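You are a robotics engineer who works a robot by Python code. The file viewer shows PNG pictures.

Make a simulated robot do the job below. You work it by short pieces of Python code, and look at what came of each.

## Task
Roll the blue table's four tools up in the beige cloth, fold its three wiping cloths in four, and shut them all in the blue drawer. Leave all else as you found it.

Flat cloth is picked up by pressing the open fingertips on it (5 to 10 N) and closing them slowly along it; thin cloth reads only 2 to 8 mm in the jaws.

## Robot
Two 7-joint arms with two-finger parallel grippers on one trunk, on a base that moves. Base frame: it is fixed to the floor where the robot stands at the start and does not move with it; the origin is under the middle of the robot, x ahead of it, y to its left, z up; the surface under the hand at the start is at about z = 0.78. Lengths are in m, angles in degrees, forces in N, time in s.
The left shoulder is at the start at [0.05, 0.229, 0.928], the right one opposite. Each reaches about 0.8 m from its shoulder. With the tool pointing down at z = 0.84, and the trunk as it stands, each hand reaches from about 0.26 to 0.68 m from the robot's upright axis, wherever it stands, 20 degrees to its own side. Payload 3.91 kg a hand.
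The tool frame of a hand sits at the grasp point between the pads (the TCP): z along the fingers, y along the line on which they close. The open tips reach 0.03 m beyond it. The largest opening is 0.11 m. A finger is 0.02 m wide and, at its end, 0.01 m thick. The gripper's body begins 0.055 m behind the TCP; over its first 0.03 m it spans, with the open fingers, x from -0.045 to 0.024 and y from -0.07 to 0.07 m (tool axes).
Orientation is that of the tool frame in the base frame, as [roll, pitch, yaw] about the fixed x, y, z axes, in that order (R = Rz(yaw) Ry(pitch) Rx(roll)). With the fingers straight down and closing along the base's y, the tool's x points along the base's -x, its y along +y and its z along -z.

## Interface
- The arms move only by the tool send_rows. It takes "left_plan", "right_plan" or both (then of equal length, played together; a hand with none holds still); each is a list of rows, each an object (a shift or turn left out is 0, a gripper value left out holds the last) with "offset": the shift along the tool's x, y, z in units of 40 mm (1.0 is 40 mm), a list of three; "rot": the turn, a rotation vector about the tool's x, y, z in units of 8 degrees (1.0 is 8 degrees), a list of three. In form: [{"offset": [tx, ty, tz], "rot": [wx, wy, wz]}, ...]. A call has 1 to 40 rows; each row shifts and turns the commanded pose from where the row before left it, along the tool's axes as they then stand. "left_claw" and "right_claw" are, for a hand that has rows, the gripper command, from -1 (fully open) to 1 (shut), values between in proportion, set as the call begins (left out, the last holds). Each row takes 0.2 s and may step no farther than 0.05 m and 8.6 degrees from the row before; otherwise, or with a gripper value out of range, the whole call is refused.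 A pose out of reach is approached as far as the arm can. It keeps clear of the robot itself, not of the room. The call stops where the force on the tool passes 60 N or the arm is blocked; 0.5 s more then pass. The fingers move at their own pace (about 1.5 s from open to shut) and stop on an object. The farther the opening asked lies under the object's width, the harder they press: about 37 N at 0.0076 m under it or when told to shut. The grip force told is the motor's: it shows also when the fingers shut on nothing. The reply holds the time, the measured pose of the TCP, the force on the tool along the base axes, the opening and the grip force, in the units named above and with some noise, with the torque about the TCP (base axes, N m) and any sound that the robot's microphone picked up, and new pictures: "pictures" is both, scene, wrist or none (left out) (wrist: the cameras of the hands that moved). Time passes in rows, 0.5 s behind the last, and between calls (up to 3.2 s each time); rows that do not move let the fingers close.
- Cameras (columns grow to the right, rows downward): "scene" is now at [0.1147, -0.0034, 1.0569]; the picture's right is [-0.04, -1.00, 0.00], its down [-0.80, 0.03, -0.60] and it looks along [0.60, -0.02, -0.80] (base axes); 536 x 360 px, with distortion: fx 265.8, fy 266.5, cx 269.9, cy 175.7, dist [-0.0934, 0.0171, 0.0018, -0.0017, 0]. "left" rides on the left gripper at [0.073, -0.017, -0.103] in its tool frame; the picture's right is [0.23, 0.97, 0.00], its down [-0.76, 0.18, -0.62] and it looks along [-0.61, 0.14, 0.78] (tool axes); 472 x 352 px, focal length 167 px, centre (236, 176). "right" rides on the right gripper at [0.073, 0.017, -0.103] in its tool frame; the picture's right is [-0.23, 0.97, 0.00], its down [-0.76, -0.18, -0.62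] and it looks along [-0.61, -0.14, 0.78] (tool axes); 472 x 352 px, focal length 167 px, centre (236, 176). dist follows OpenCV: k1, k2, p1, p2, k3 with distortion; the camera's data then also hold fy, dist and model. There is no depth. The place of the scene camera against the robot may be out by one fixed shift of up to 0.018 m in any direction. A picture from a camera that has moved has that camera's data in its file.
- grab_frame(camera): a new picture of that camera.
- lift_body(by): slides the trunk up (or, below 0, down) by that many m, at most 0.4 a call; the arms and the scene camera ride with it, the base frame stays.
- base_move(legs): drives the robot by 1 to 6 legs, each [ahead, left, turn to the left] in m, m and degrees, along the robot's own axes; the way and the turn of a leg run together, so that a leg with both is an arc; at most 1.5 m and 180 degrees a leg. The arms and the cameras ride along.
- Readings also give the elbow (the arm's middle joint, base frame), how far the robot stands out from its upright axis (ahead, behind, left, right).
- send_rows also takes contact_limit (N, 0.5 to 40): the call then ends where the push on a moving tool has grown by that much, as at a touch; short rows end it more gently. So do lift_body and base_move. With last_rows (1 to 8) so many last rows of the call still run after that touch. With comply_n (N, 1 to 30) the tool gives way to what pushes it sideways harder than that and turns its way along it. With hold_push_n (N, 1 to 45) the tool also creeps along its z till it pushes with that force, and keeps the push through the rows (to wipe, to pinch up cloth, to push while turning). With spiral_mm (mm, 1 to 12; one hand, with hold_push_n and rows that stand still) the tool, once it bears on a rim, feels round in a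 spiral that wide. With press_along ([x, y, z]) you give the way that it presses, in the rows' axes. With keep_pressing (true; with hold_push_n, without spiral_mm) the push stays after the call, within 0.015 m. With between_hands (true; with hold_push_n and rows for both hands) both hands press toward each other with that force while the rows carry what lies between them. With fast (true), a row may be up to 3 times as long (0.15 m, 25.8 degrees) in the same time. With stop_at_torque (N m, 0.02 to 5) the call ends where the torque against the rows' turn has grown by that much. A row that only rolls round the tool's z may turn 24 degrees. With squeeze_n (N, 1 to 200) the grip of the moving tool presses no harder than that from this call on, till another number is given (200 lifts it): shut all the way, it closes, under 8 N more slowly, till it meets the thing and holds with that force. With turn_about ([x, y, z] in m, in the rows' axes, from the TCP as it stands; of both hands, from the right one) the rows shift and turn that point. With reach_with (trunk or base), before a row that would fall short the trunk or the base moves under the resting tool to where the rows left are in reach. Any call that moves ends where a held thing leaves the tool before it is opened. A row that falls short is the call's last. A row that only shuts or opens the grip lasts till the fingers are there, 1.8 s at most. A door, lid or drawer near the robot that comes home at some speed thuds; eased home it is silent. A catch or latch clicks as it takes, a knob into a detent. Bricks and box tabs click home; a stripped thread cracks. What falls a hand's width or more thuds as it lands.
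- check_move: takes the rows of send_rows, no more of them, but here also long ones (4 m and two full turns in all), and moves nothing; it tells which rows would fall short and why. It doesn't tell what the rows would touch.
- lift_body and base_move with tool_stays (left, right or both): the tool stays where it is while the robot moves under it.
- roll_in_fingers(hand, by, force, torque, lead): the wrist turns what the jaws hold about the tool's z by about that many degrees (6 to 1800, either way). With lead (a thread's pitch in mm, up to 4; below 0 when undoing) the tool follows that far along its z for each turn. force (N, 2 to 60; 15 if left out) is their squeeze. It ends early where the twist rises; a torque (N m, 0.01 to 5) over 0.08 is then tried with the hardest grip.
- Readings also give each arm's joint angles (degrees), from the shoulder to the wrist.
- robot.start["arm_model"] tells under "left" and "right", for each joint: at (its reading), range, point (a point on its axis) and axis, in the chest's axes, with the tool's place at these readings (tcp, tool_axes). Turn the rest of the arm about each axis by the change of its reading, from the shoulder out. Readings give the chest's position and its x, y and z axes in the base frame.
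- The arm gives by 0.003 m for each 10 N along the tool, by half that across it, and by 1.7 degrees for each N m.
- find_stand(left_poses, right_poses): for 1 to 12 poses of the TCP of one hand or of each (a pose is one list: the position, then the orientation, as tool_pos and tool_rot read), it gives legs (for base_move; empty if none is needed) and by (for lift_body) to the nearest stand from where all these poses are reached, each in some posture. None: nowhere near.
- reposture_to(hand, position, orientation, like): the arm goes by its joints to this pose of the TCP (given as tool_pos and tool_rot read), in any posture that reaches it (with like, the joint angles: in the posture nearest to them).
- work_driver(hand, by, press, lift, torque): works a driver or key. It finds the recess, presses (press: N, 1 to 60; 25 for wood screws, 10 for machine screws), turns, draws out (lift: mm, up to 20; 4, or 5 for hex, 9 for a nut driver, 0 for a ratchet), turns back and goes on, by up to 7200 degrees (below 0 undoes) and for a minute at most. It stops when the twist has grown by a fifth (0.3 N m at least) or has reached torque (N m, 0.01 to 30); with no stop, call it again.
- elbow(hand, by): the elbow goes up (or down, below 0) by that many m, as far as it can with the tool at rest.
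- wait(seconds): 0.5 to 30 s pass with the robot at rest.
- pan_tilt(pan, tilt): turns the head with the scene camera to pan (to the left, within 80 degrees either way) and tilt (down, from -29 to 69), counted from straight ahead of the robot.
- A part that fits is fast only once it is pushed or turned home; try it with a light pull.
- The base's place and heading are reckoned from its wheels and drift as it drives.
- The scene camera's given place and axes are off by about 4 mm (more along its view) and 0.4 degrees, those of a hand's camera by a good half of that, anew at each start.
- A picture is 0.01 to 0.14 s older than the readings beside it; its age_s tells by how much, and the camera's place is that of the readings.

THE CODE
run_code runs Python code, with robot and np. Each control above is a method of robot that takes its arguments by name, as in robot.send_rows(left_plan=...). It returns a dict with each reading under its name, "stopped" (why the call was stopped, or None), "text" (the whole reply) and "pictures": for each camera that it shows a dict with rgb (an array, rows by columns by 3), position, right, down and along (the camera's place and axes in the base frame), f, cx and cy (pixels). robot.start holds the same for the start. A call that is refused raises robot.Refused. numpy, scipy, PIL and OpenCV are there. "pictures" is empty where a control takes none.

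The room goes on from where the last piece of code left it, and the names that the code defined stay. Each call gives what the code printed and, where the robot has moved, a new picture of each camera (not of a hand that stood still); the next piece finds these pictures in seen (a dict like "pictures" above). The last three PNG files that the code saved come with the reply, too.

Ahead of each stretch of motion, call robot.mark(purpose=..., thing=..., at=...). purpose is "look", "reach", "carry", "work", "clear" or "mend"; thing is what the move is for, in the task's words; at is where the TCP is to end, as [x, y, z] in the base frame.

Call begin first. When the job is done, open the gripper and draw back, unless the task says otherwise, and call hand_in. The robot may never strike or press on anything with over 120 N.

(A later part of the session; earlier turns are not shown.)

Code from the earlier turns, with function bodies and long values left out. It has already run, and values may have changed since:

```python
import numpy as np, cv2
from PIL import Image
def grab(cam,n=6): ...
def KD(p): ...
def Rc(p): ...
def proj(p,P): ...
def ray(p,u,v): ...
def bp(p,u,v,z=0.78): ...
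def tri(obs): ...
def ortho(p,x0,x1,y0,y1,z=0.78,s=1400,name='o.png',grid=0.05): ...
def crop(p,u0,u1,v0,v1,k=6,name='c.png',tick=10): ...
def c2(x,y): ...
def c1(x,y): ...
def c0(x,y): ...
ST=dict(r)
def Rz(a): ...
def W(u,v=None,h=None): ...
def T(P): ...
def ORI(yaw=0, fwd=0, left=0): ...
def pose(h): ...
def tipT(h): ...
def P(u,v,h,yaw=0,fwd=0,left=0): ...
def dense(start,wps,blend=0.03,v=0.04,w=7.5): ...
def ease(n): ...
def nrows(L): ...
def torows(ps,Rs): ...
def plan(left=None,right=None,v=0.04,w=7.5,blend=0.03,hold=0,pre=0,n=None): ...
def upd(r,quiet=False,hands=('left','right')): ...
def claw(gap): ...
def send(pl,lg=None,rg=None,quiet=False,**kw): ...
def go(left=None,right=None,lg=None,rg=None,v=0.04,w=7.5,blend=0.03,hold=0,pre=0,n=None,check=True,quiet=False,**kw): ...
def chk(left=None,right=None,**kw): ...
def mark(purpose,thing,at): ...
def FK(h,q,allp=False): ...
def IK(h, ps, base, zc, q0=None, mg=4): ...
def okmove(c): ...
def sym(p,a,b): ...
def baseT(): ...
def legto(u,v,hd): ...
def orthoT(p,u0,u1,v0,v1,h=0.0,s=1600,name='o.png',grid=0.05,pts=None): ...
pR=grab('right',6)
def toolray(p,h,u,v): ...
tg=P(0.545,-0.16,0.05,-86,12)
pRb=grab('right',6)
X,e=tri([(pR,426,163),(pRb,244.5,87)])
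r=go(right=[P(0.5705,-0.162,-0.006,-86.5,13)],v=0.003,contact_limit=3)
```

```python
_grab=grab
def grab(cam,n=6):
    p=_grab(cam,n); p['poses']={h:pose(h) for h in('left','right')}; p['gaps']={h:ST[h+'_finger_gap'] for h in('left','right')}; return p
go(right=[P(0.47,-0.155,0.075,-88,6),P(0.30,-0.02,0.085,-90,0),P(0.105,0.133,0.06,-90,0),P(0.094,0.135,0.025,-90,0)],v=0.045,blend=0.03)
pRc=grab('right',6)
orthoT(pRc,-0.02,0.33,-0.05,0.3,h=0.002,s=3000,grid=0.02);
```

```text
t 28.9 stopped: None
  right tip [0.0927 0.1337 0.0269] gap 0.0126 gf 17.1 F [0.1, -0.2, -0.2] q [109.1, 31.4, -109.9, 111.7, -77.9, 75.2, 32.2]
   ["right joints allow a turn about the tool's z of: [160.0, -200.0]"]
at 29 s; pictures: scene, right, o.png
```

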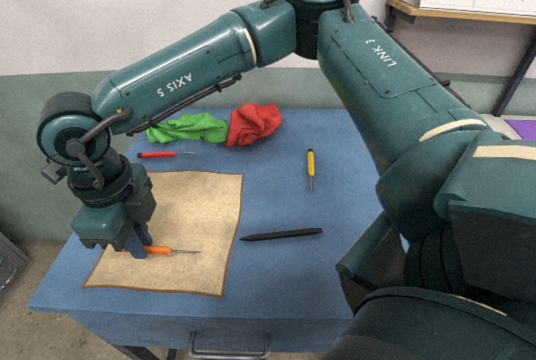

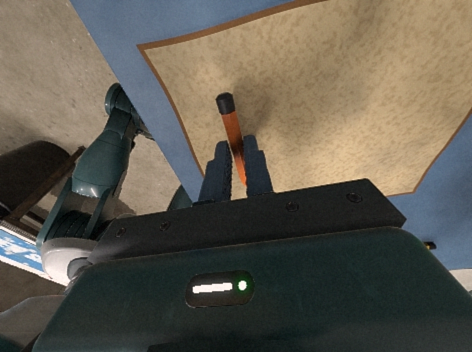

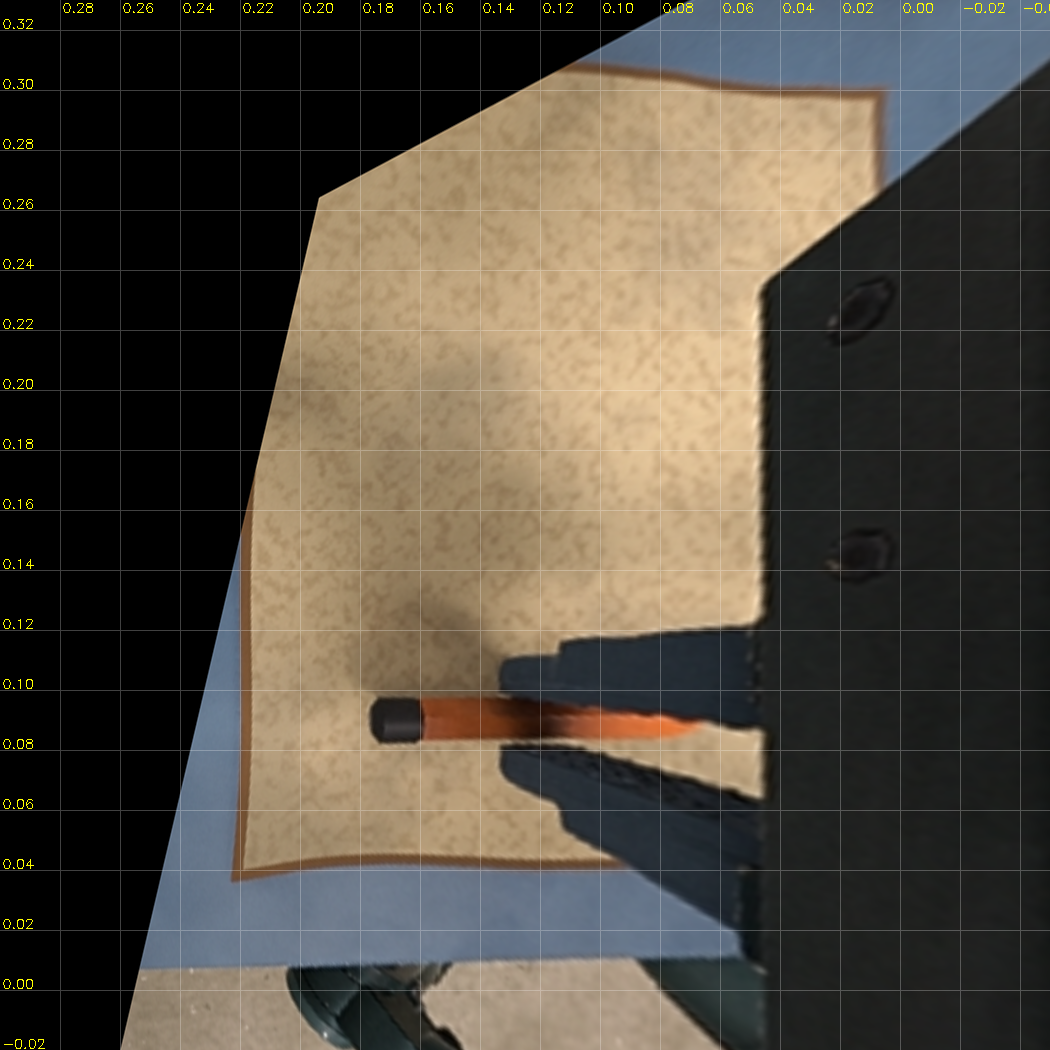

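```python
r=go(right=[P(0.092,0.135,0.002,-90,0)],v=0.004,contact_limit=2.0)
t=tipT('right')
mark("clear","orange screwdriver",P(0.092,0.135,0.09,-90))
go(right=[P(t[0],t[1],t[2]+0.0005,-90,0)],rg=0.022,n=2,quiet=True)
go(right=[P(t[0],t[1],0.04,-90,0),P(0.10,0.14,0.10,-75,0)],blend=0.015)
```

```text
t 31.1 stopped: stopped in row 9 (right hand): the force on the tool changed by as much as was asked; the commanded pose now lies on the row's line, as far along as the tool got
  right tip [0.0924 0.135  0.0061] gap 0.013 gf 16.8 F [-0.1, -0.4, 0.9] q [106.8, 30.8, -111.2, 111.4, -80.5, 73.4, 32.9]
   ["right joints allow a turn about the tool's z of: [140.0, -200.0]", "stopped in row 9 (right hand): the force on the tool changed by as much as was asked; the commanded pose now lies on the row's line, as far along as the tool got"]
t 32.8 stopped: None
  right tip [0.0992 0.1395 0.1006] gap 0.022 gf 0.0 F [0.1, 0.2, -0.4] q [114.0, 32.1, -102.4, 108.1, -71.1, 84.4, 14.3]
   ["right joints allow a turn about the tool's z of: [180.0, -190.0]"]
at 33 s; pictures: scene, right
```

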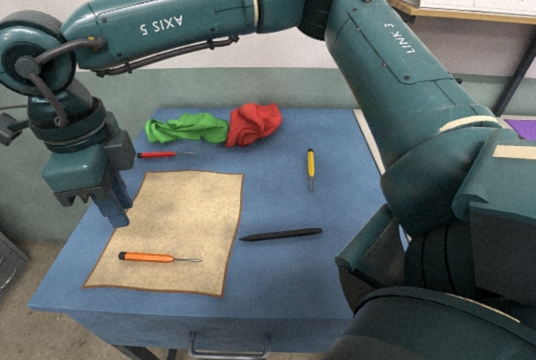

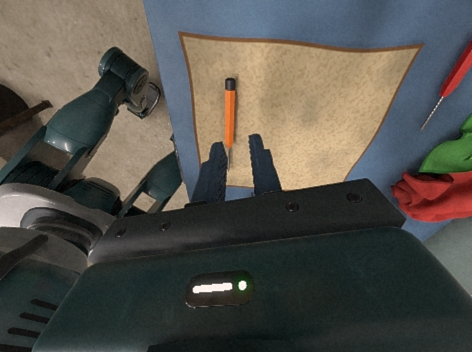

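```python
pk=grab('right',3)
for z in (0.38,0.42,0.46): 
    q=bp(pk,108,48,z); b=baseT(); print(z,Rz(-b[2]).apply(T(q)-[b[0],b[1],0]))
def legs2(pts):
    b=baseT(); out=[]
    for u,v,hd in pts:
        d=Rz(-b[2]).apply([u-b[0],v-b[1],0])[:2]; th=np.radians(hd-b[2])
        if abs(th)>1e-3:
            V=np.array([[np.sin(th),-(1-np.cos(th))],[1-np.cos(th),np.sin(th)]])/th; d=np.linalg.solve(V,d)
        out.append([float(d[0]),float(d[1]),float(hd-b[2])]); b=np.array([u,v,hd])
    return out
mark("reach","black tool",W(0.143,-0.08,0.13))
L=legs2([(-0.26,-0.07,12),(-0.26,0.02,0)]); print(L)
r=upd(robot.base_move(legs=L)); print(baseT())
r=upd(robot.pan_tilt(pan=0,tilt=45),True)
p4=grab('scene',8); pR=grab('right',5); pL=grab('left',5)
orthoT(p4,-0.05,0.65,-0.35,0.35);
orthoT(pL,-0.05,0.65,-0.35,0.35,name='oL.png');
orthoT(pR,-0.05,0.65,-0.35,0.35,name='oR.png');
```

```text
0.38 [ 0.1842  0.2197 -0.402 ]
0.42 [ 0.2016  0.2033 -0.362 ]
0.46 [ 0.2189  0.1868 -0.322 ]
[[0.003250955632757726, 0.02219234828244022, -34.4], [0.009424777960769402, 0.08967077241888462, -12.0]]
t 36.0 stopped: None
  left tip [0.279  0.2163 0.1407] gap 0.1102 gf 0.1 F [0.1, -0.1, 0.0] q [106.5, 31.4, -94.0, 73.4, 102.4, -98.0, 42.6]
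  right tip [ 0.1474 -0.0701  0.1003] gap 0.022 gf 0.1 F [-0.2, -0.4, 0.0] q [113.9, 32.1, -102.5, 108.2, -71.2, 84.4, 14.4]
[-0.2642  0.0176  1.    ]
at 37 s; pictures: scene, right, left, o.png, oL.png, oR.png
```

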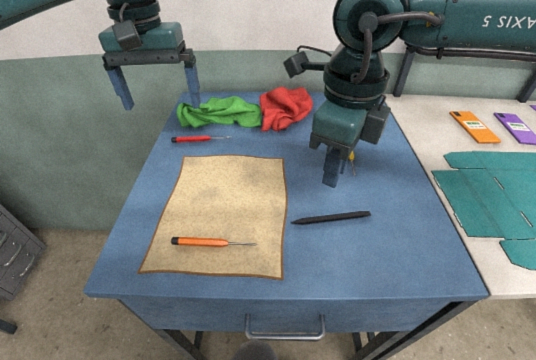

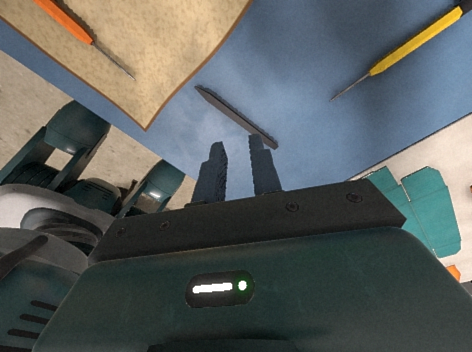

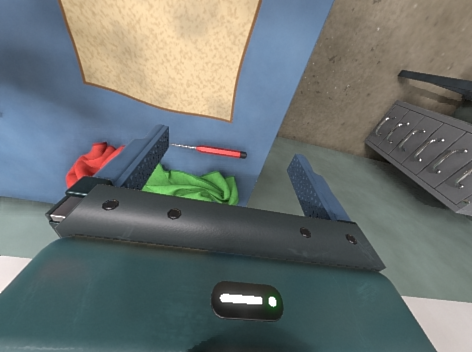

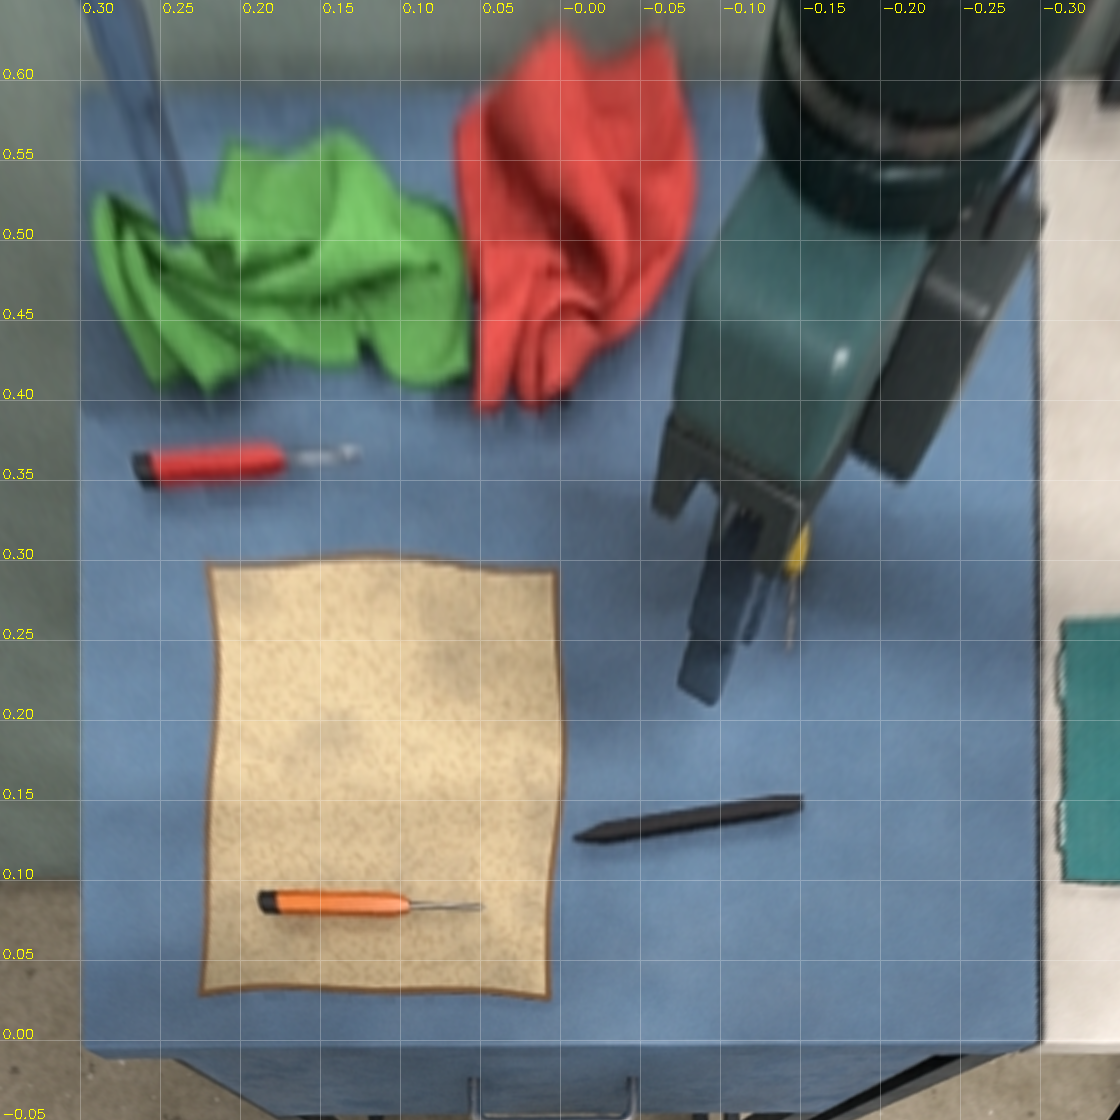

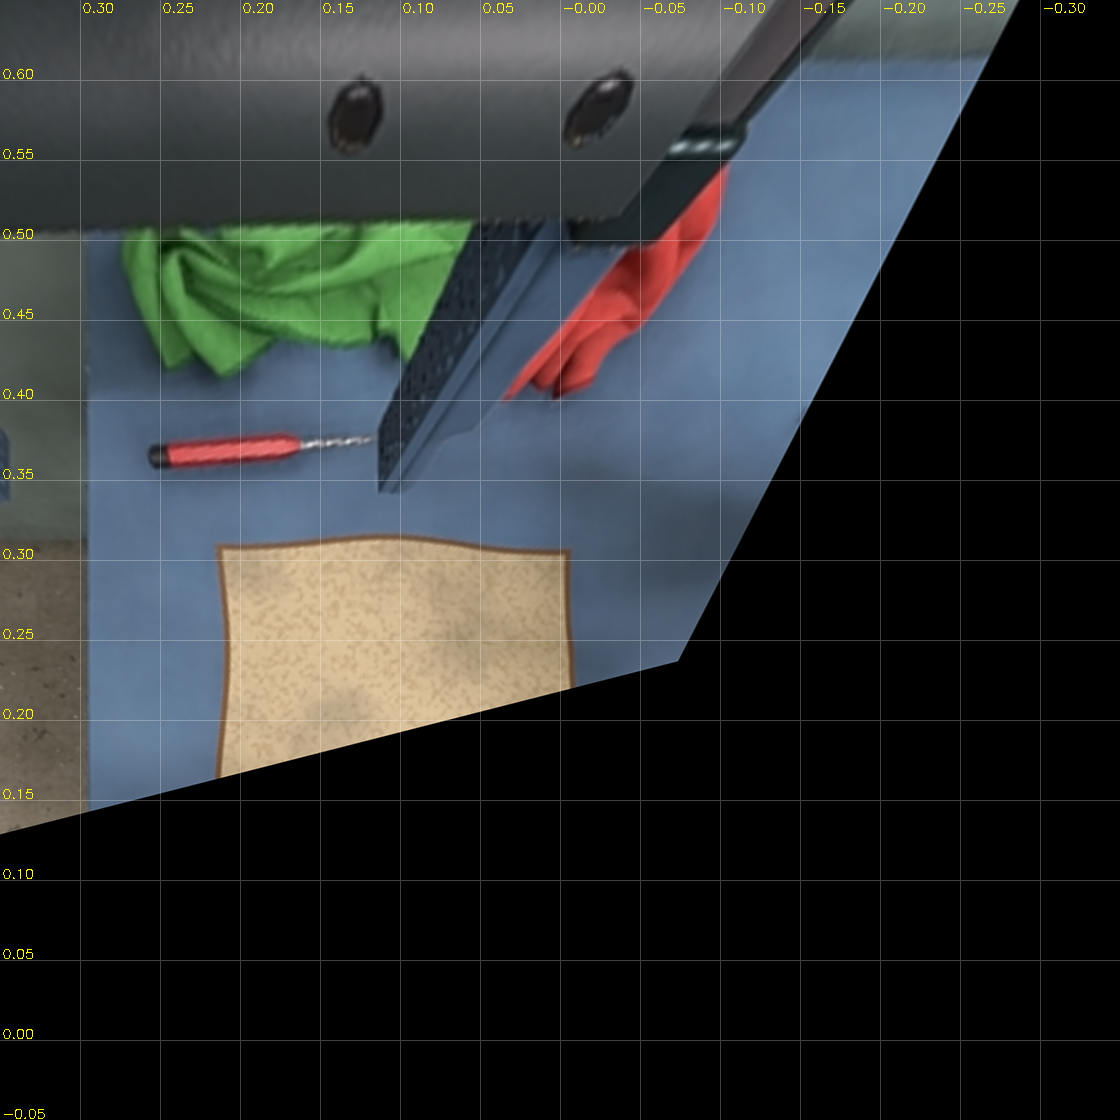

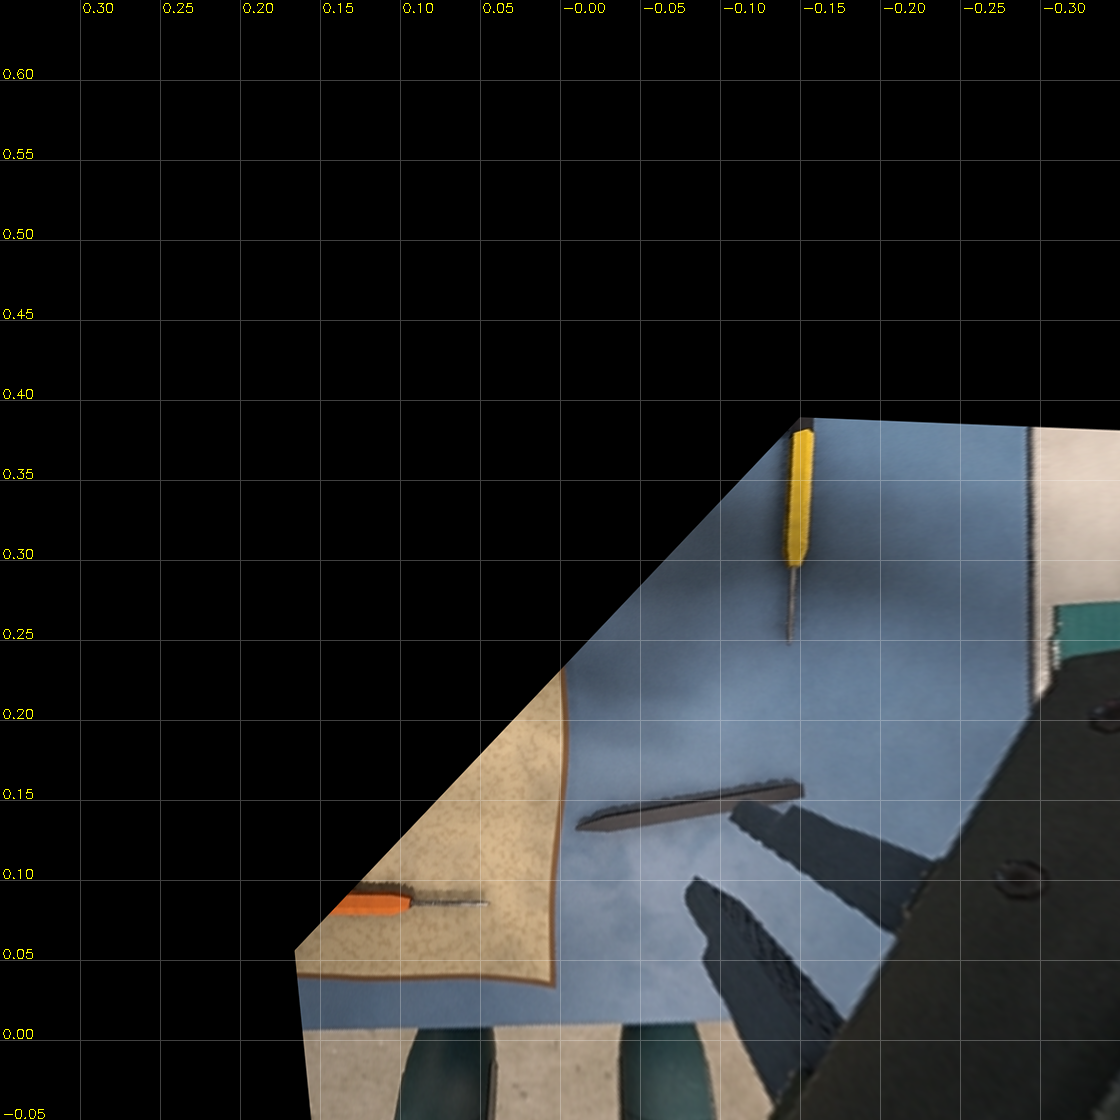

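```python
mark("reach","black tool and red screwdriver",P(0.145,-0.081,0.002,-80))
go(right=[P(0.145,-0.081,0.06,-80),P(0.145,-0.081,0.025,-80)],left=[P(0.35,0.21,0.075,-80),P(0.367,0.209,0.028,-85.5)],lg=0.032,rg=0.032,w=8.4,blend=0.02)
pR=grab('right',4); pL=grab('left',4)
a=orthoT(pL,0.31,0.43,0.10,0.30,h=0.006,s=4000,grid=0.02,name=None);b=orthoT(pR,0.09,0.21,-0.18,0.02,h=0.005,s=4000,grid=0.02,name=None)
Image.fromarray(np.hstack([a,b])).save('o.png')
```

```text
t 40.5 stopped: None
  left tip [0.3671 0.2091 0.0275] gap 0.0324 gf 0.1 F [0.3, -0.3, 0.1] q [91.8, 15.0, -91.9, 40.5, 92.3, -90.2, -61.2]
  right tip [ 0.1453 -0.081   0.0241] gap 0.0317 gf 0.0 F [-0.1, 0.1, -0.6] q [104.3, 34.3, -105.1, 111.2, -81.2, 79.4, -24.5]
   ["left joints allow a turn about the tool's z of: [110.0, -230.0]", "right joints allow a turn about the tool's z of: [200.0, -140.0]"]
at 40 s; pictures: scene, right, left, o.png
```

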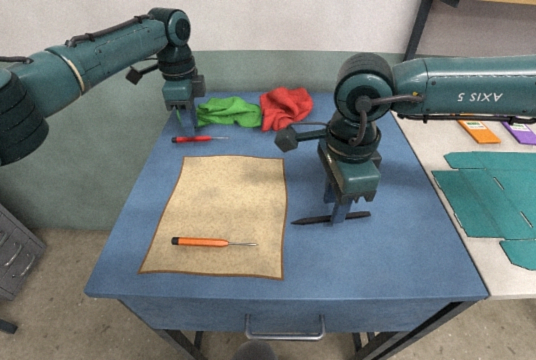

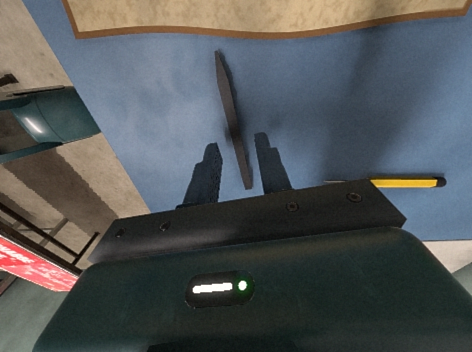

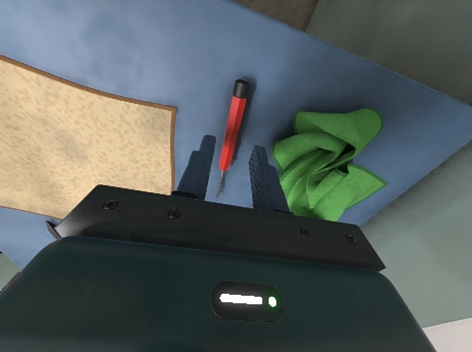

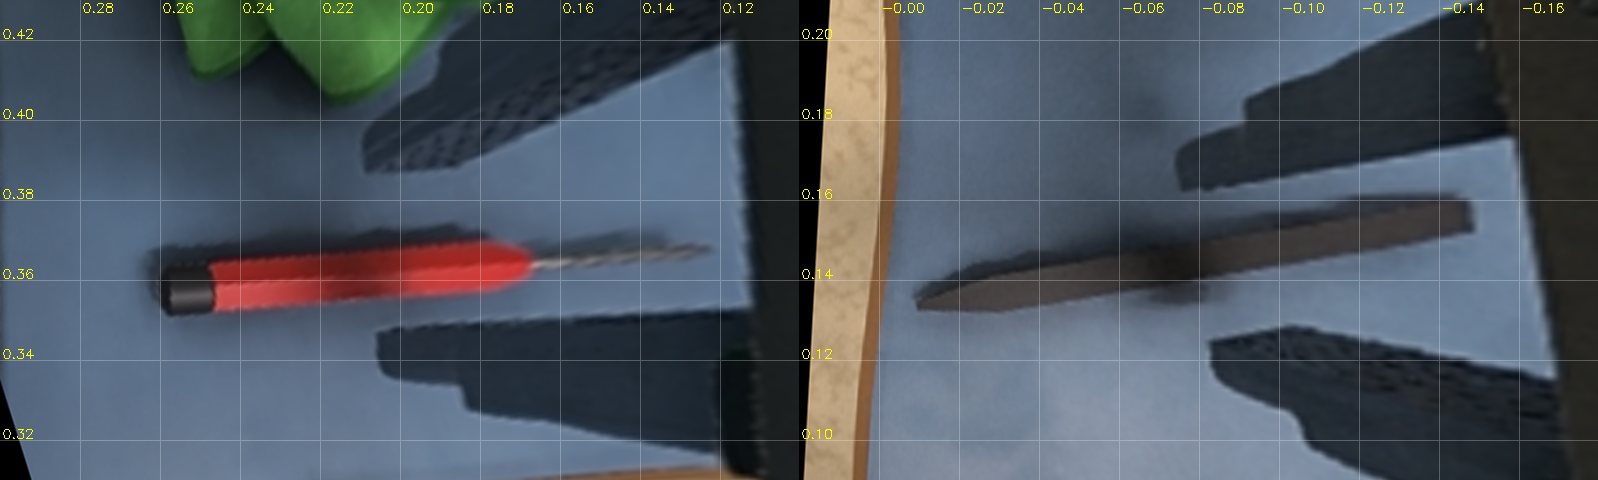

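```python
r=go(right=[P(0.1435,-0.081,0.010,-80)],left=[P(0.362,0.213,0.016,-86),P(0.362,0.213,0.010,-86)],v=0.015,blend=0.004,quiet=True)
r=go(right=[P(0.1435,-0.081,-0.003,-80)],left=[P(0.362,0.213,-0.003,-86)],v=0.003,contact_limit=2.5)
```

```text
t 43.0 stopped: stopped in row 6 (right hand): the force on the tool changed by as much as was asked; the commanded pose now lies on the row's line, as far along as the tool got
  left tip [0.3617 0.213  0.0009] gap 0.0324 gf 0.1 F [0.1, -0.2, 0.2] q [90.6, 16.5, -95.2, 43.3, 94.0, -87.1, -60.8]
  right tip [ 0.1438 -0.0815  0.0003] gap 0.0317 gf 0.0 F [0.3, -0.1, 0.8] q [102.0, 34.3, -106.6, 111.9, -84.5, 77.2, -23.4]
   ["left joints allow a turn about the tool's z of: [110.0, -230.0]", "right joints allow a turn about the tool's z of: [210.0, -140.0]", "stopped in row 6 (right hand): the force on the tool changed by as much as was asked; the commanded pose now lies on the row's line, as far along as the tool got"]
at 43 s; pictures: scene, right, left
```

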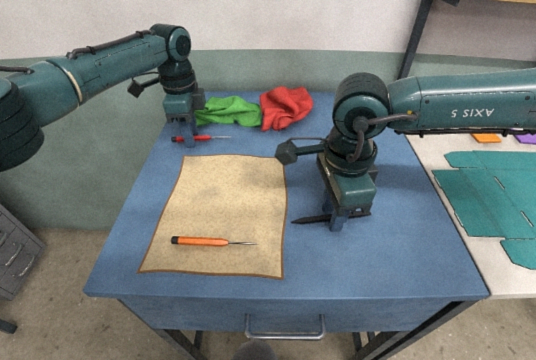

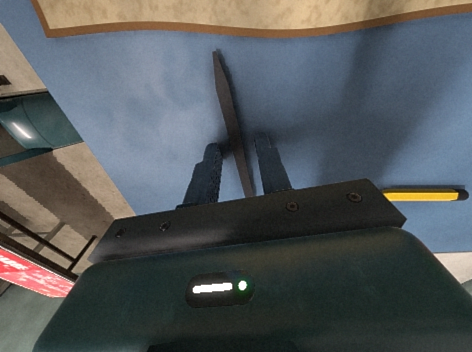

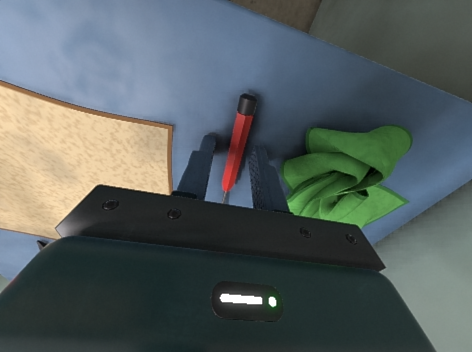

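```python
go(right=[P(0.1435,-0.081,0.0007,-80)],left=[P(0.362,0.213,0.0015,-86)],lg=0,rg=0,n=1,squeeze_n=15)
mark("carry","black tool",P(0.117,0.113,0.003,-90))
go(right=[P(0.1435,-0.078,0.045,-81),P(0.118,0.105,0.05,-90),P(0.117,0.113,0.012,-90)],left=[P(0.361,0.213,0.05,-86),P(0.31,0.215,0.07,-90)],blend=0.02,v=0.035)
```

```text
t 44.2 stopped: None
  left tip [0.3619 0.213  0.0011] gap 0.014 gf 6.0 F [0.0, -0.2, 0.1] q [90.6, 16.5, -95.2, 43.3, 94.0, -87.1, -60.3]
  right tip [ 0.1434 -0.0816  0.0003] gap 0.0122 gf 0.0 F [-0.2, -0.3, 0.1] q [102.0, 33.9, -106.6, 111.5, -84.2, 77.6, -23.5]
   ["left joints allow a turn about the tool's z of: [110.0, -230.0]", "right joints allow a turn about the tool's z of: [210.0, -140.0]"]
t 46.8 stopped: None
  left tip [0.3098 0.2143 0.07  ] gap 0.0133 gf 13.9 F [0.1, -0.2, -0.2] q [97.4, 27.5, -92.8, 66.1, 95.8, -93.6, -52.2]
  right tip [0.1171 0.1136 0.0117] gap 0.0079 gf 22.4 F [-0.1, 0.0, -0.4] q [101.4, -0.8, -102.4, 90.1, -78.6, 77.9, -0.5]
   ["left joints allow a turn about the tool's z of: [120.0, -220.0]", "right joints allow a turn about the tool's z of: [190.0, -170.0]"]
at 47 s; pictures: scene, right, left
```

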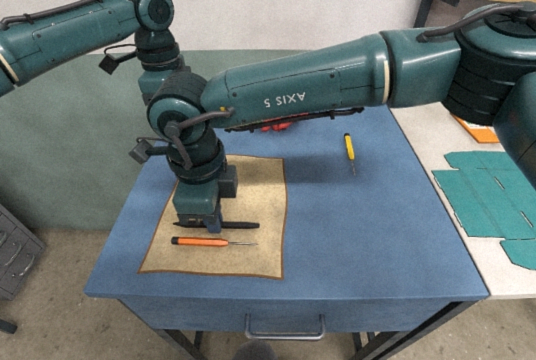

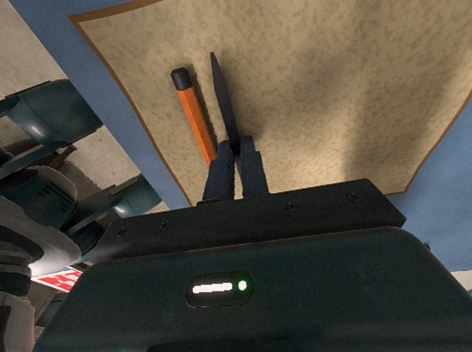

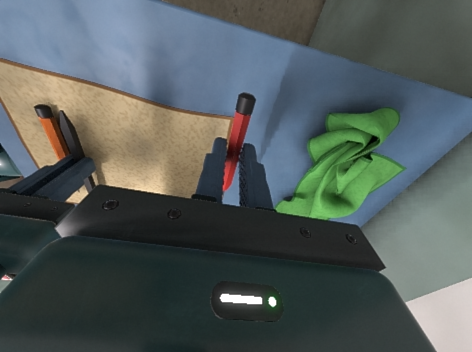

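```python
go(right=[P(0.115,0.113,0.003,-90)],v=0.006,quiet=True)
mark("clear","black tool",P(0.115,0.113,0.05,-90))
go(right=[P(0.115,0.113,0.003,-90)],rg=0.016,n=1,hold=1,quiet=True)
mark("reach","yellow screwdriver",P(0.333,-0.149,0.002,-3))
go(right=[P(0.115,0.113,0.04,-90),P(0.15,-0.02,0.06,-65)],blend=0.015,w=8.4)
mark("carry","red screwdriver",P(0.142,0.135,0.003,-90))
go(right=[P(0.32,-0.148,0.06,-6),P(0.333,-0.149,0.025,-3)],left=[P(0.146,0.137,0.055,-90),P(0.142,0.135,0.016,-90)],rg=0.03,blend=0.02,w=8.4)
pR=grab('right',4); pL=grab('left',4)
a=orthoT(pL,0.02,0.22,0.03,0.23,h=0.005,s=4000,grid=0.02,name=None);b=orthoT(pR,0.22,0.42,-0.25,-0.05,h=0.006,s=4000,grid=0.02,name=None)
Image.fromarray(np.hstack([a[:799],b[:799]])).save('o.png')
```

```text
t 49.7 stopped: None
  right tip [ 0.1495 -0.0206  0.0601] gap 0.0158 gf 0.1 F [0.1, -0.3, 0.1] q [105.4, 23.7, -99.5, 103.7, -77.1, 83.8, -35.8]
   ["right joints allow a turn about the tool's z of: [240.0, -130.0]"]
t 52.2 stopped: None
  left tip [0.1419 0.1364 0.0156] gap 0.0133 gf 13.8 F [0.0, -0.2, -0.1] q [95.2, 35.5, -95.8, 111.1, 93.0, -86.2, -15.9]
  right tip [ 0.3341 -0.148   0.0243] gap 0.0299 gf 0.1 F [0.1, -0.1, 0.1] q [95.3, 24.0, -98.4, 60.4, -82.8, 87.0, -140.1]
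   ["left joints allow a turn about the tool's z of: [150.0, -190.0]", "right joints allow a turn about the tool's z of: [310.0, -30.0]"]
at 52 s; pictures: scene, right, left, o.png
```

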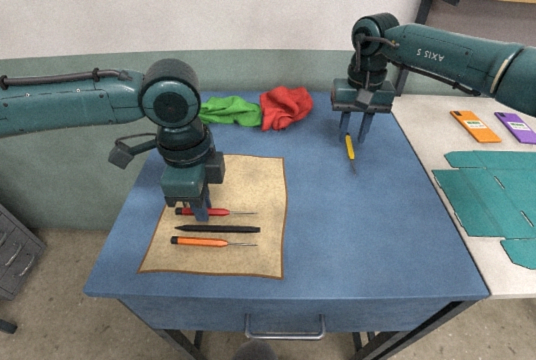

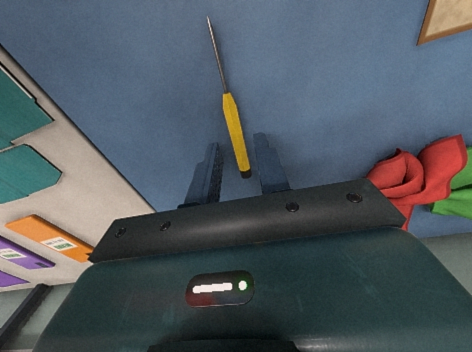

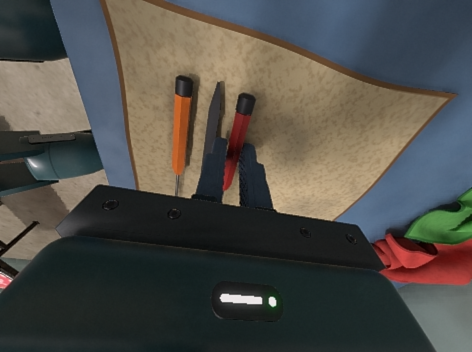

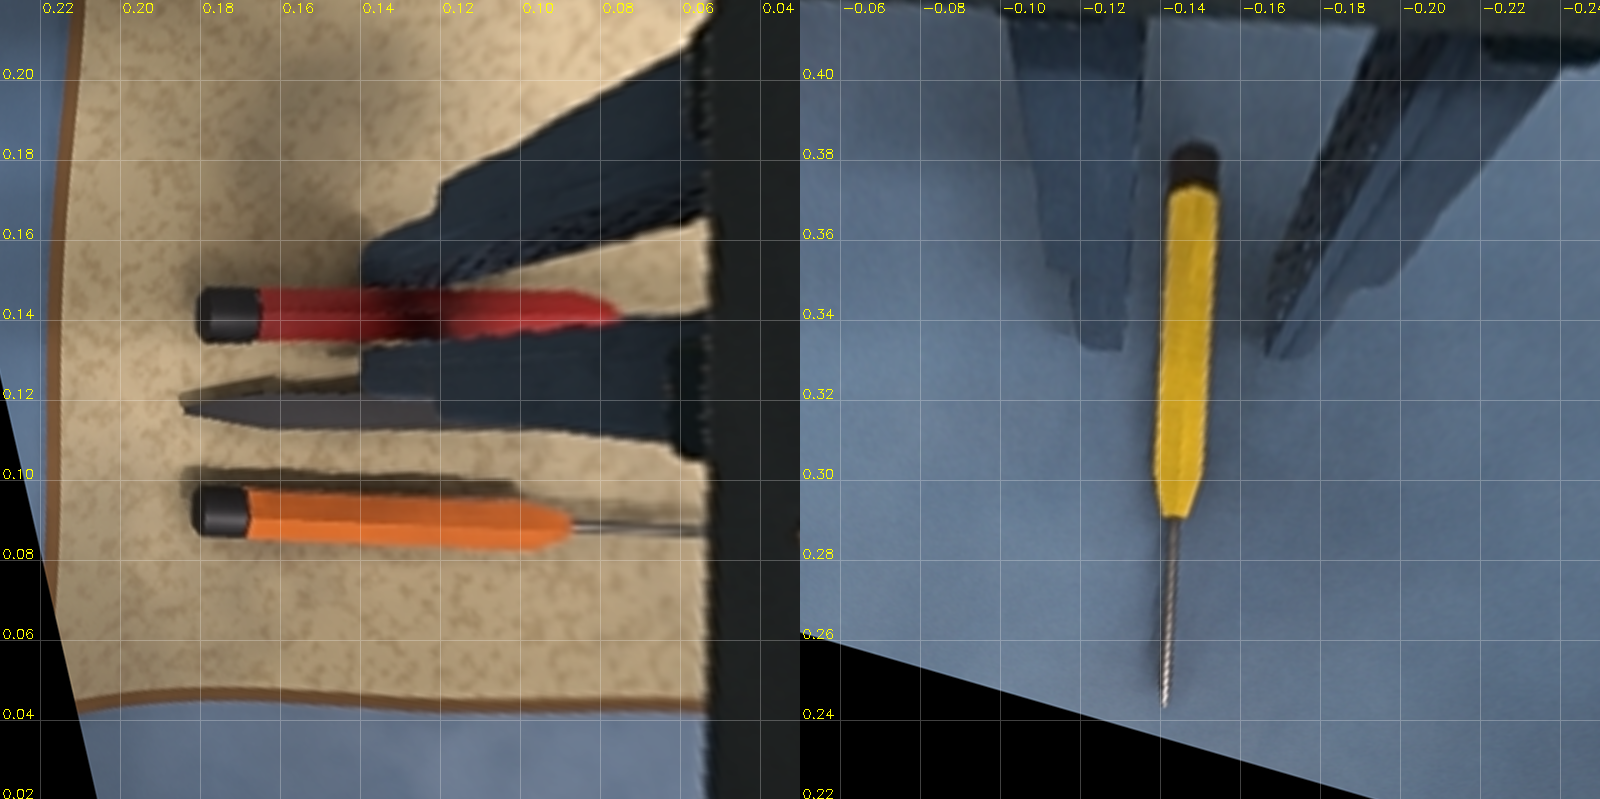

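```python
go(left=[P(0.141,0.134,0.0035,-90)],right=[P(0.334,-0.147,0.0015,-3)],v=0.008,quiet=True)
go(left=[P(0.141,0.134,0.0035,-90)],right=[P(0.334,-0.147,0.0015,-3)],lg=0.021,rg=0,n=3,hold=2,squeeze_n=15)
mark("carry","yellow screwdriver",P(0.168,0.091,0.003,-90))
go(left=[P(0.141,0.134,0.045,-90),P(0.13,0.24,0.07,-90),P(0.11,0.33,0.07,-90)],right=[P(0.334,-0.147,0.04,-5),P(0.20,0.0,0.055,-75),P(0.169,0.088,0.04,-90),P(0.168,0.091,0.016,-90)],blend=0.015,w=8.4)
pR=grab('right',4)
orthoT(pR,0.02,0.22,0.0,0.23,h=0.005,s=4000,grid=0.02);
```

```text
t 54.7 stopped: None
  left tip [0.1405 0.1336 0.0047] gap 0.0212 gf 0.1 F [0.0, -0.2, 0.0] q [93.9, 35.5, -96.3, 111.8, 91.1, -84.8, -14.6]
  right tip [ 0.3335 -0.1473  0.0018] gap 0.0133 gf 14.4 F [-0.1, -0.1, 0.2] q [93.0, 24.0, -98.7, 60.1, -83.4, 85.0, -140.5]
   ["left joints allow a turn about the tool's z of: [150.0, -180.0]", "right joints allow a turn about the tool's z of: [310.0, -30.0]"]
t 58.0 stopped: None
  left tip [0.1108 0.331  0.0701] gap 0.0212 gf 0.1 F [-0.1, -0.2, 0.1] q [101.0, 70.7, -91.8, 119.2, 97.3, -95.8, -42.5]
  right tip [0.1679 0.091  0.0159] gap 0.0133 gf 14.4 F [0.0, -0.1, 0.4] q [99.9, 2.5, -102.0, 83.4, -78.6, 79.9, -10.3]
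   ["left joints allow a turn about the tool's z of: [130.0, -210.0]", "right joints allow a turn about the tool's z of: [210.0, -160.0]"]
at 58 s; pictures: scene, right, left, o.png
```

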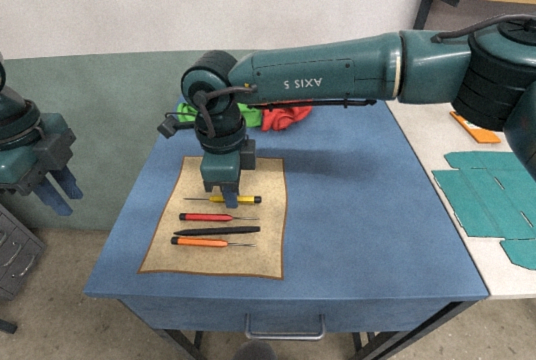

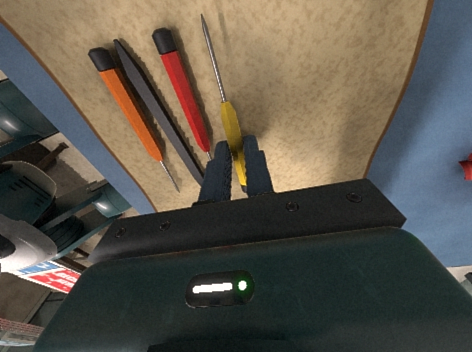

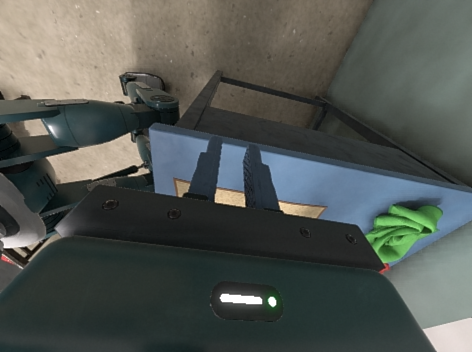

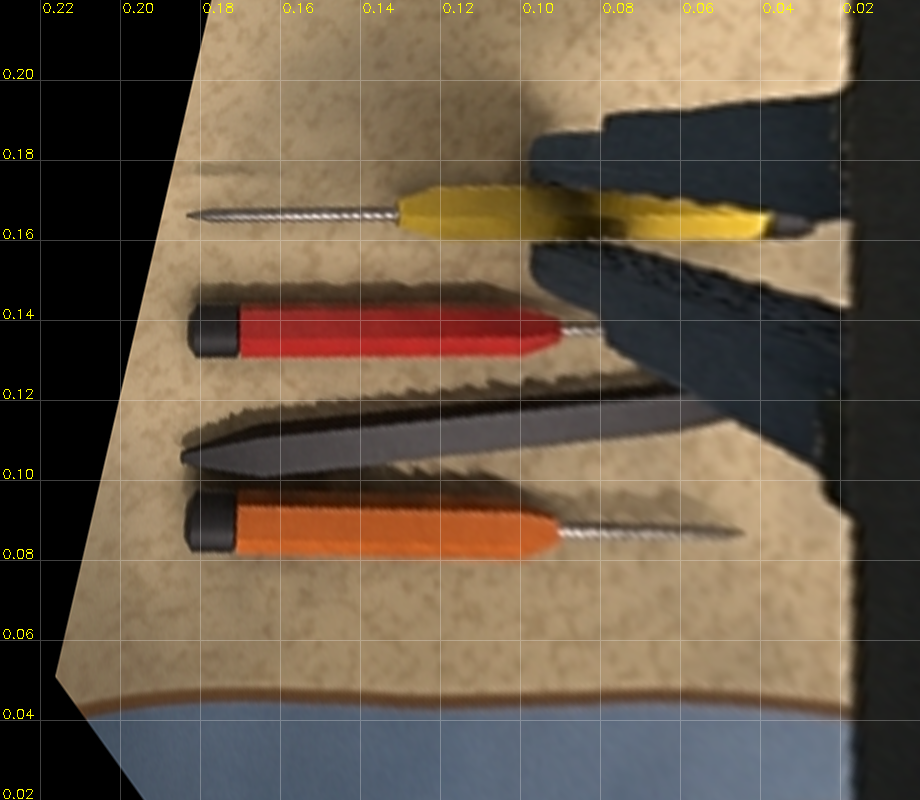

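```python
go(right=[P(0.166,0.091,0.004,-90)],v=0.006,quiet=True)
go(right=[P(0.166,0.091,0.004,-90)],rg=0.021,n=1,hold=1,quiet=True)
mark("work","four tools",P(0.127,0.113,0.005,-90))
go(right=[P(0.166,0.091,0.026,-90)],v=0.02,quiet=True)
go(right=[P(0.14,0.108,0.035,-90),P(0.127,0.113,0.028,-90)],rg=0.11,n=5,blend=0.01,quiet=True)
go(right=[P(0.127,0.113,0.0045,-90)],v=0.008)
go(right=[P(0.127,0.113,0.0045,-90)],rg=0.049,n=4,hold=2,squeeze_n=7)
```

```text
t 62.6 stopped: None
  right tip [0.127  0.1129 0.0049] gap 0.1102 gf 0.0 F [-0.3, 0.0, -0.2] q [99.6, -0.5, -102.1, 88.3, -79.9, 78.3, -2.3]
   ["right joints allow a turn about the tool's z of: [180.0, -170.0]"]
t 67.9 stopped: None
  right tip [0.1269 0.1129 0.0047] gap 0.0504 gf 0.7 F [-0.2, -0.1, -0.1] q [99.5, -0.5, -102.1, 88.3, -79.9, 78.3, -2.3]
   ["right joints allow a turn about the tool's z of: [180.0, -170.0]"]
at 68 s; pictures: scene, right
```

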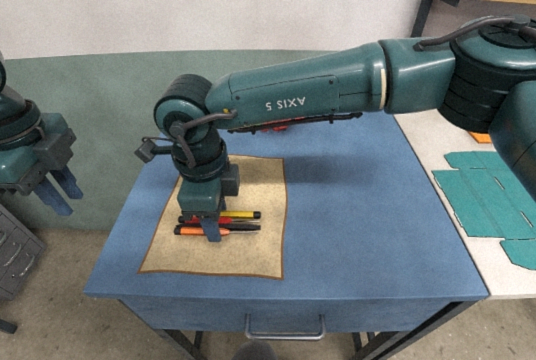

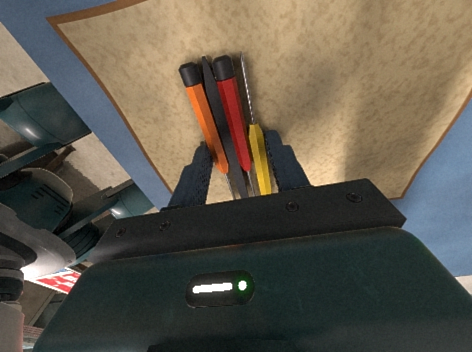

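```python
go(right=[P(0.127,0.113,0.0045,-90)],rg=0.028,n=4,hold=2,squeeze_n=7.5)
pR=grab('right',4); crop(pR,140,340,30,220,6,'c.png')
```

```text
t 74.1 stopped: None
  right tip [0.1265 0.1126 0.0042] gap 0.0454 gf 7.3 F [0.1, 0.0, -0.7] q [99.5, -0.6, -102.2, 88.3, -80.0, 78.3, -2.2]
   ["right joints allow a turn about the tool's z of: [180.0, -170.0]"]
at 76 s; pictures: scene, right, c.png
```

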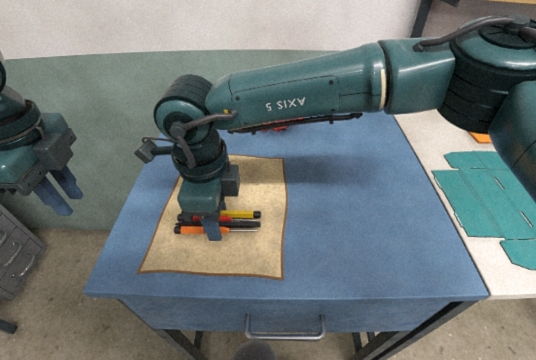

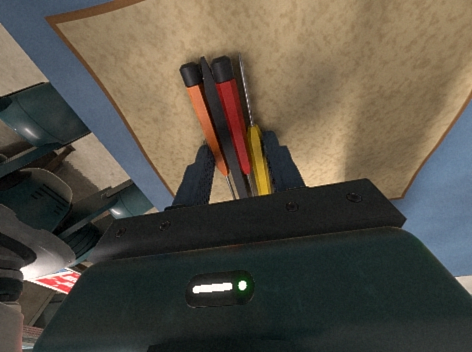

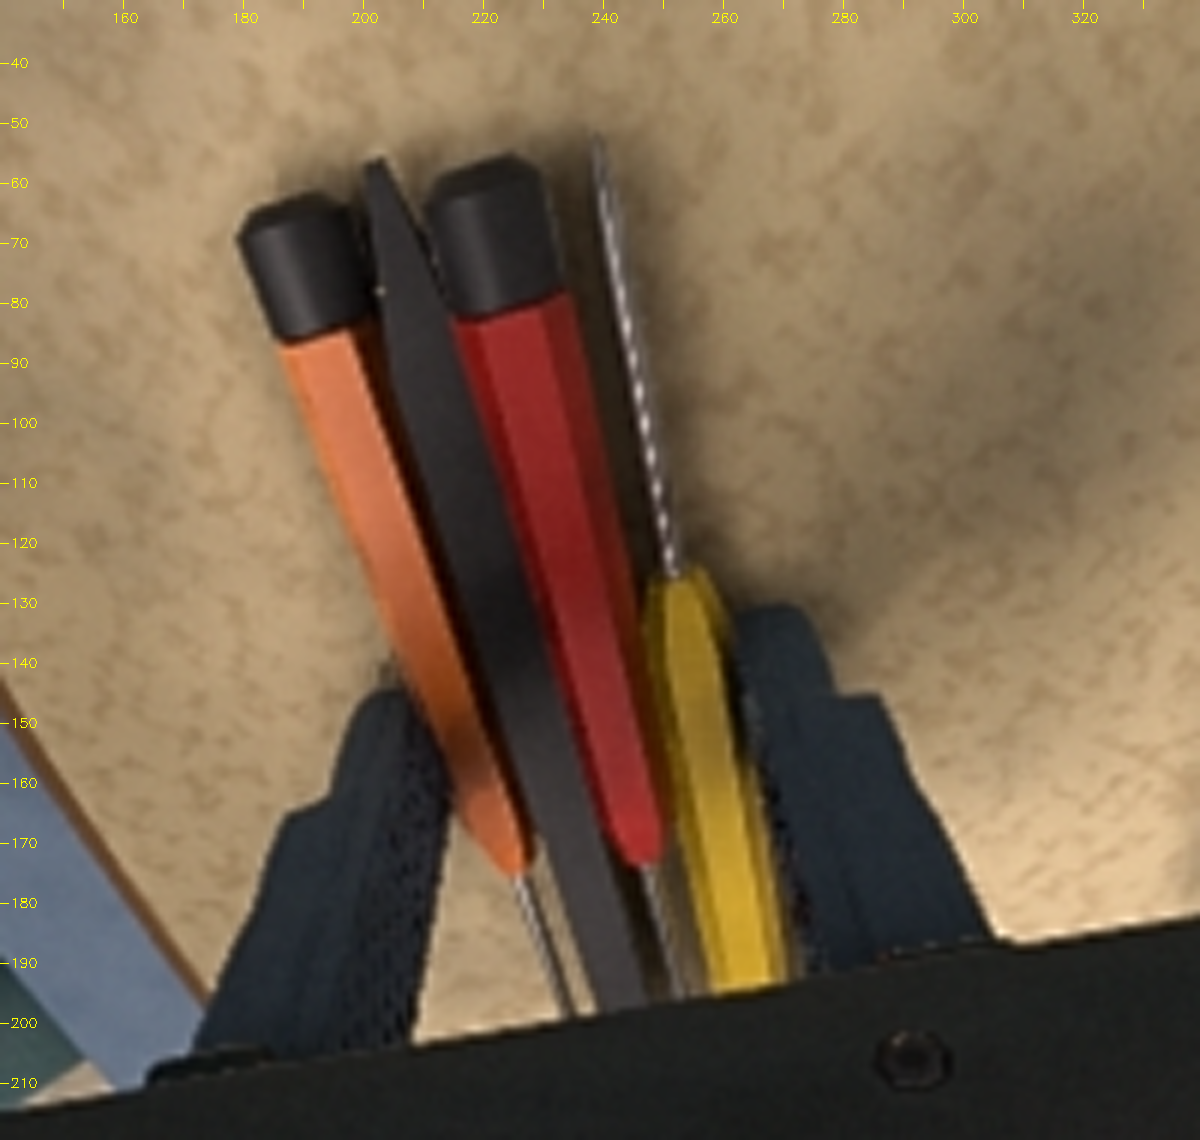

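```python
go(right=[P(0.129,0.113,0.0075,-90),P(0.138,0.113,0.0075,-90),P(0.139,0.113,0.0048,-90)],v=0.005,blend=0.002)
mark("clear","four tools",P(0.139,0.113,0.04,-90))
go(right=[P(0.139,0.113,0.0048,-90)],rg=0.055,n=1,hold=2,squeeze_n=200,quiet=True)
go(right=[P(0.139,0.113,0.035,-90)],v=0.02,quiet=True)
chk(left=[P(0.06,0.197,0.03,-90)],right=[P(0.06,0.027,0.03,-90)])
```

```text
t 79.5 stopped: None
  right tip [0.1389 0.1129 0.0042] gap 0.0454 gf 7.6 F [-0.5, 0.1, -0.7] q [99.1, -0.8, -102.1, 85.6, -79.8, 78.7, -4.6]
   ["right joints allow a turn about the tool's z of: [180.0, -160.0]"]
5 every row is in reach
at 82 s; pictures: scene, right
```

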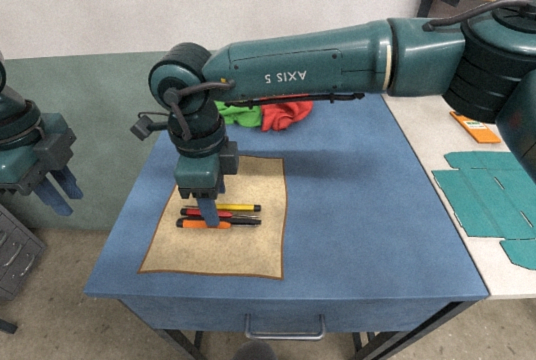

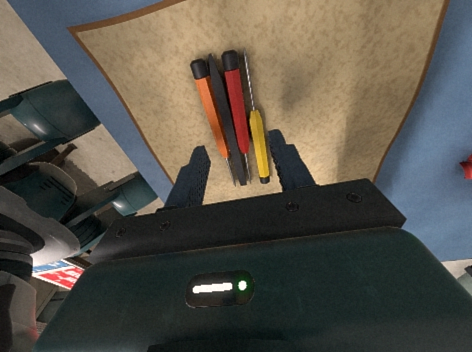

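```python
mark("reach","beige cloth",P(0.06,0.027,0.002,-90))
go(left=[P(0.075,0.25,0.045,-90),P(0.06,0.198,0.02,-90)],right=[P(0.07,0.04,0.035,-90),P(0.06,0.026,0.02,-90)],lg=0.026,rg=0.026,v=0.03,blend=0.01)
pR=grab('right',4); pL=grab('left',4)
a=orthoT(pL,0.0,0.2,0.08,0.28,h=0.002,s=4000,grid=0.02,name=None);b=orthoT(pR,0.0,0.2,-0.08,0.12,h=0.002,s=4000,grid=0.02,name=None)
Image.fromarray(np.hstack([a[:799],b[:799]])).save('o.png')
for f in (-30,-45,-60):
    chk(left=[P(0.08,0.198,0.04,-90,-10),P(0.16,0.198,0.025,-90,f)],right=[P(0.08,0.026,0.04,-90,-10),P(0.16,0.026,0.025,-90,f)])
```

```text
t 83.7 stopped: None
  left tip [0.0595 0.1969 0.0207] gap 0.0263 gf 0.0 F [-0.1, -0.3, 0.1] q [96.2, 52.5, -95.2, 132.4, 92.7, -87.3, -11.1]
  right tip [0.0593 0.0258 0.0209] gap 0.0263 gf 0.0 F [0.1, -0.1, -0.1] q [104.8, 15.3, -102.2, 116.0, -80.4, 76.6, 9.0]
   ["left joints allow a turn about the tool's z of: [160.0, -180.0]", "right joints allow a turn about the tool's z of: [210.0, -180.0]"]
6 every row is in reach
8 every row is in reach
10 left hand would fall short: row 10 (row 10: joint 3, 6 at its end (1 is at the shoulder); short by 0.005 m and 2.0 degrees; no clear posture reaches the last pose from here; it does with the base 0.1 m ahead and 0.0 to the left; it does with the tool turned by [2.0, -12.0, -9.0] degrees about the base axes; with reach_with the robot looks for a place from which the rows are in reach)
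right hand would fall short: row 9, 10 (row 9: joint 6 at its end (1 is at the shoulder); short by 0.007 m and 4.0 degrees; no clear posture reaches the last pose from here; it does with the base 0.1 m ahead and 0.0 to the left; it does with the tool turned by [14.0, -4.0, -26.0] degrees about the base axes; with reach_with the robot looks for a place from which the rows are in reach)
at 84 s; pictures: scene, right, left, o.png
```

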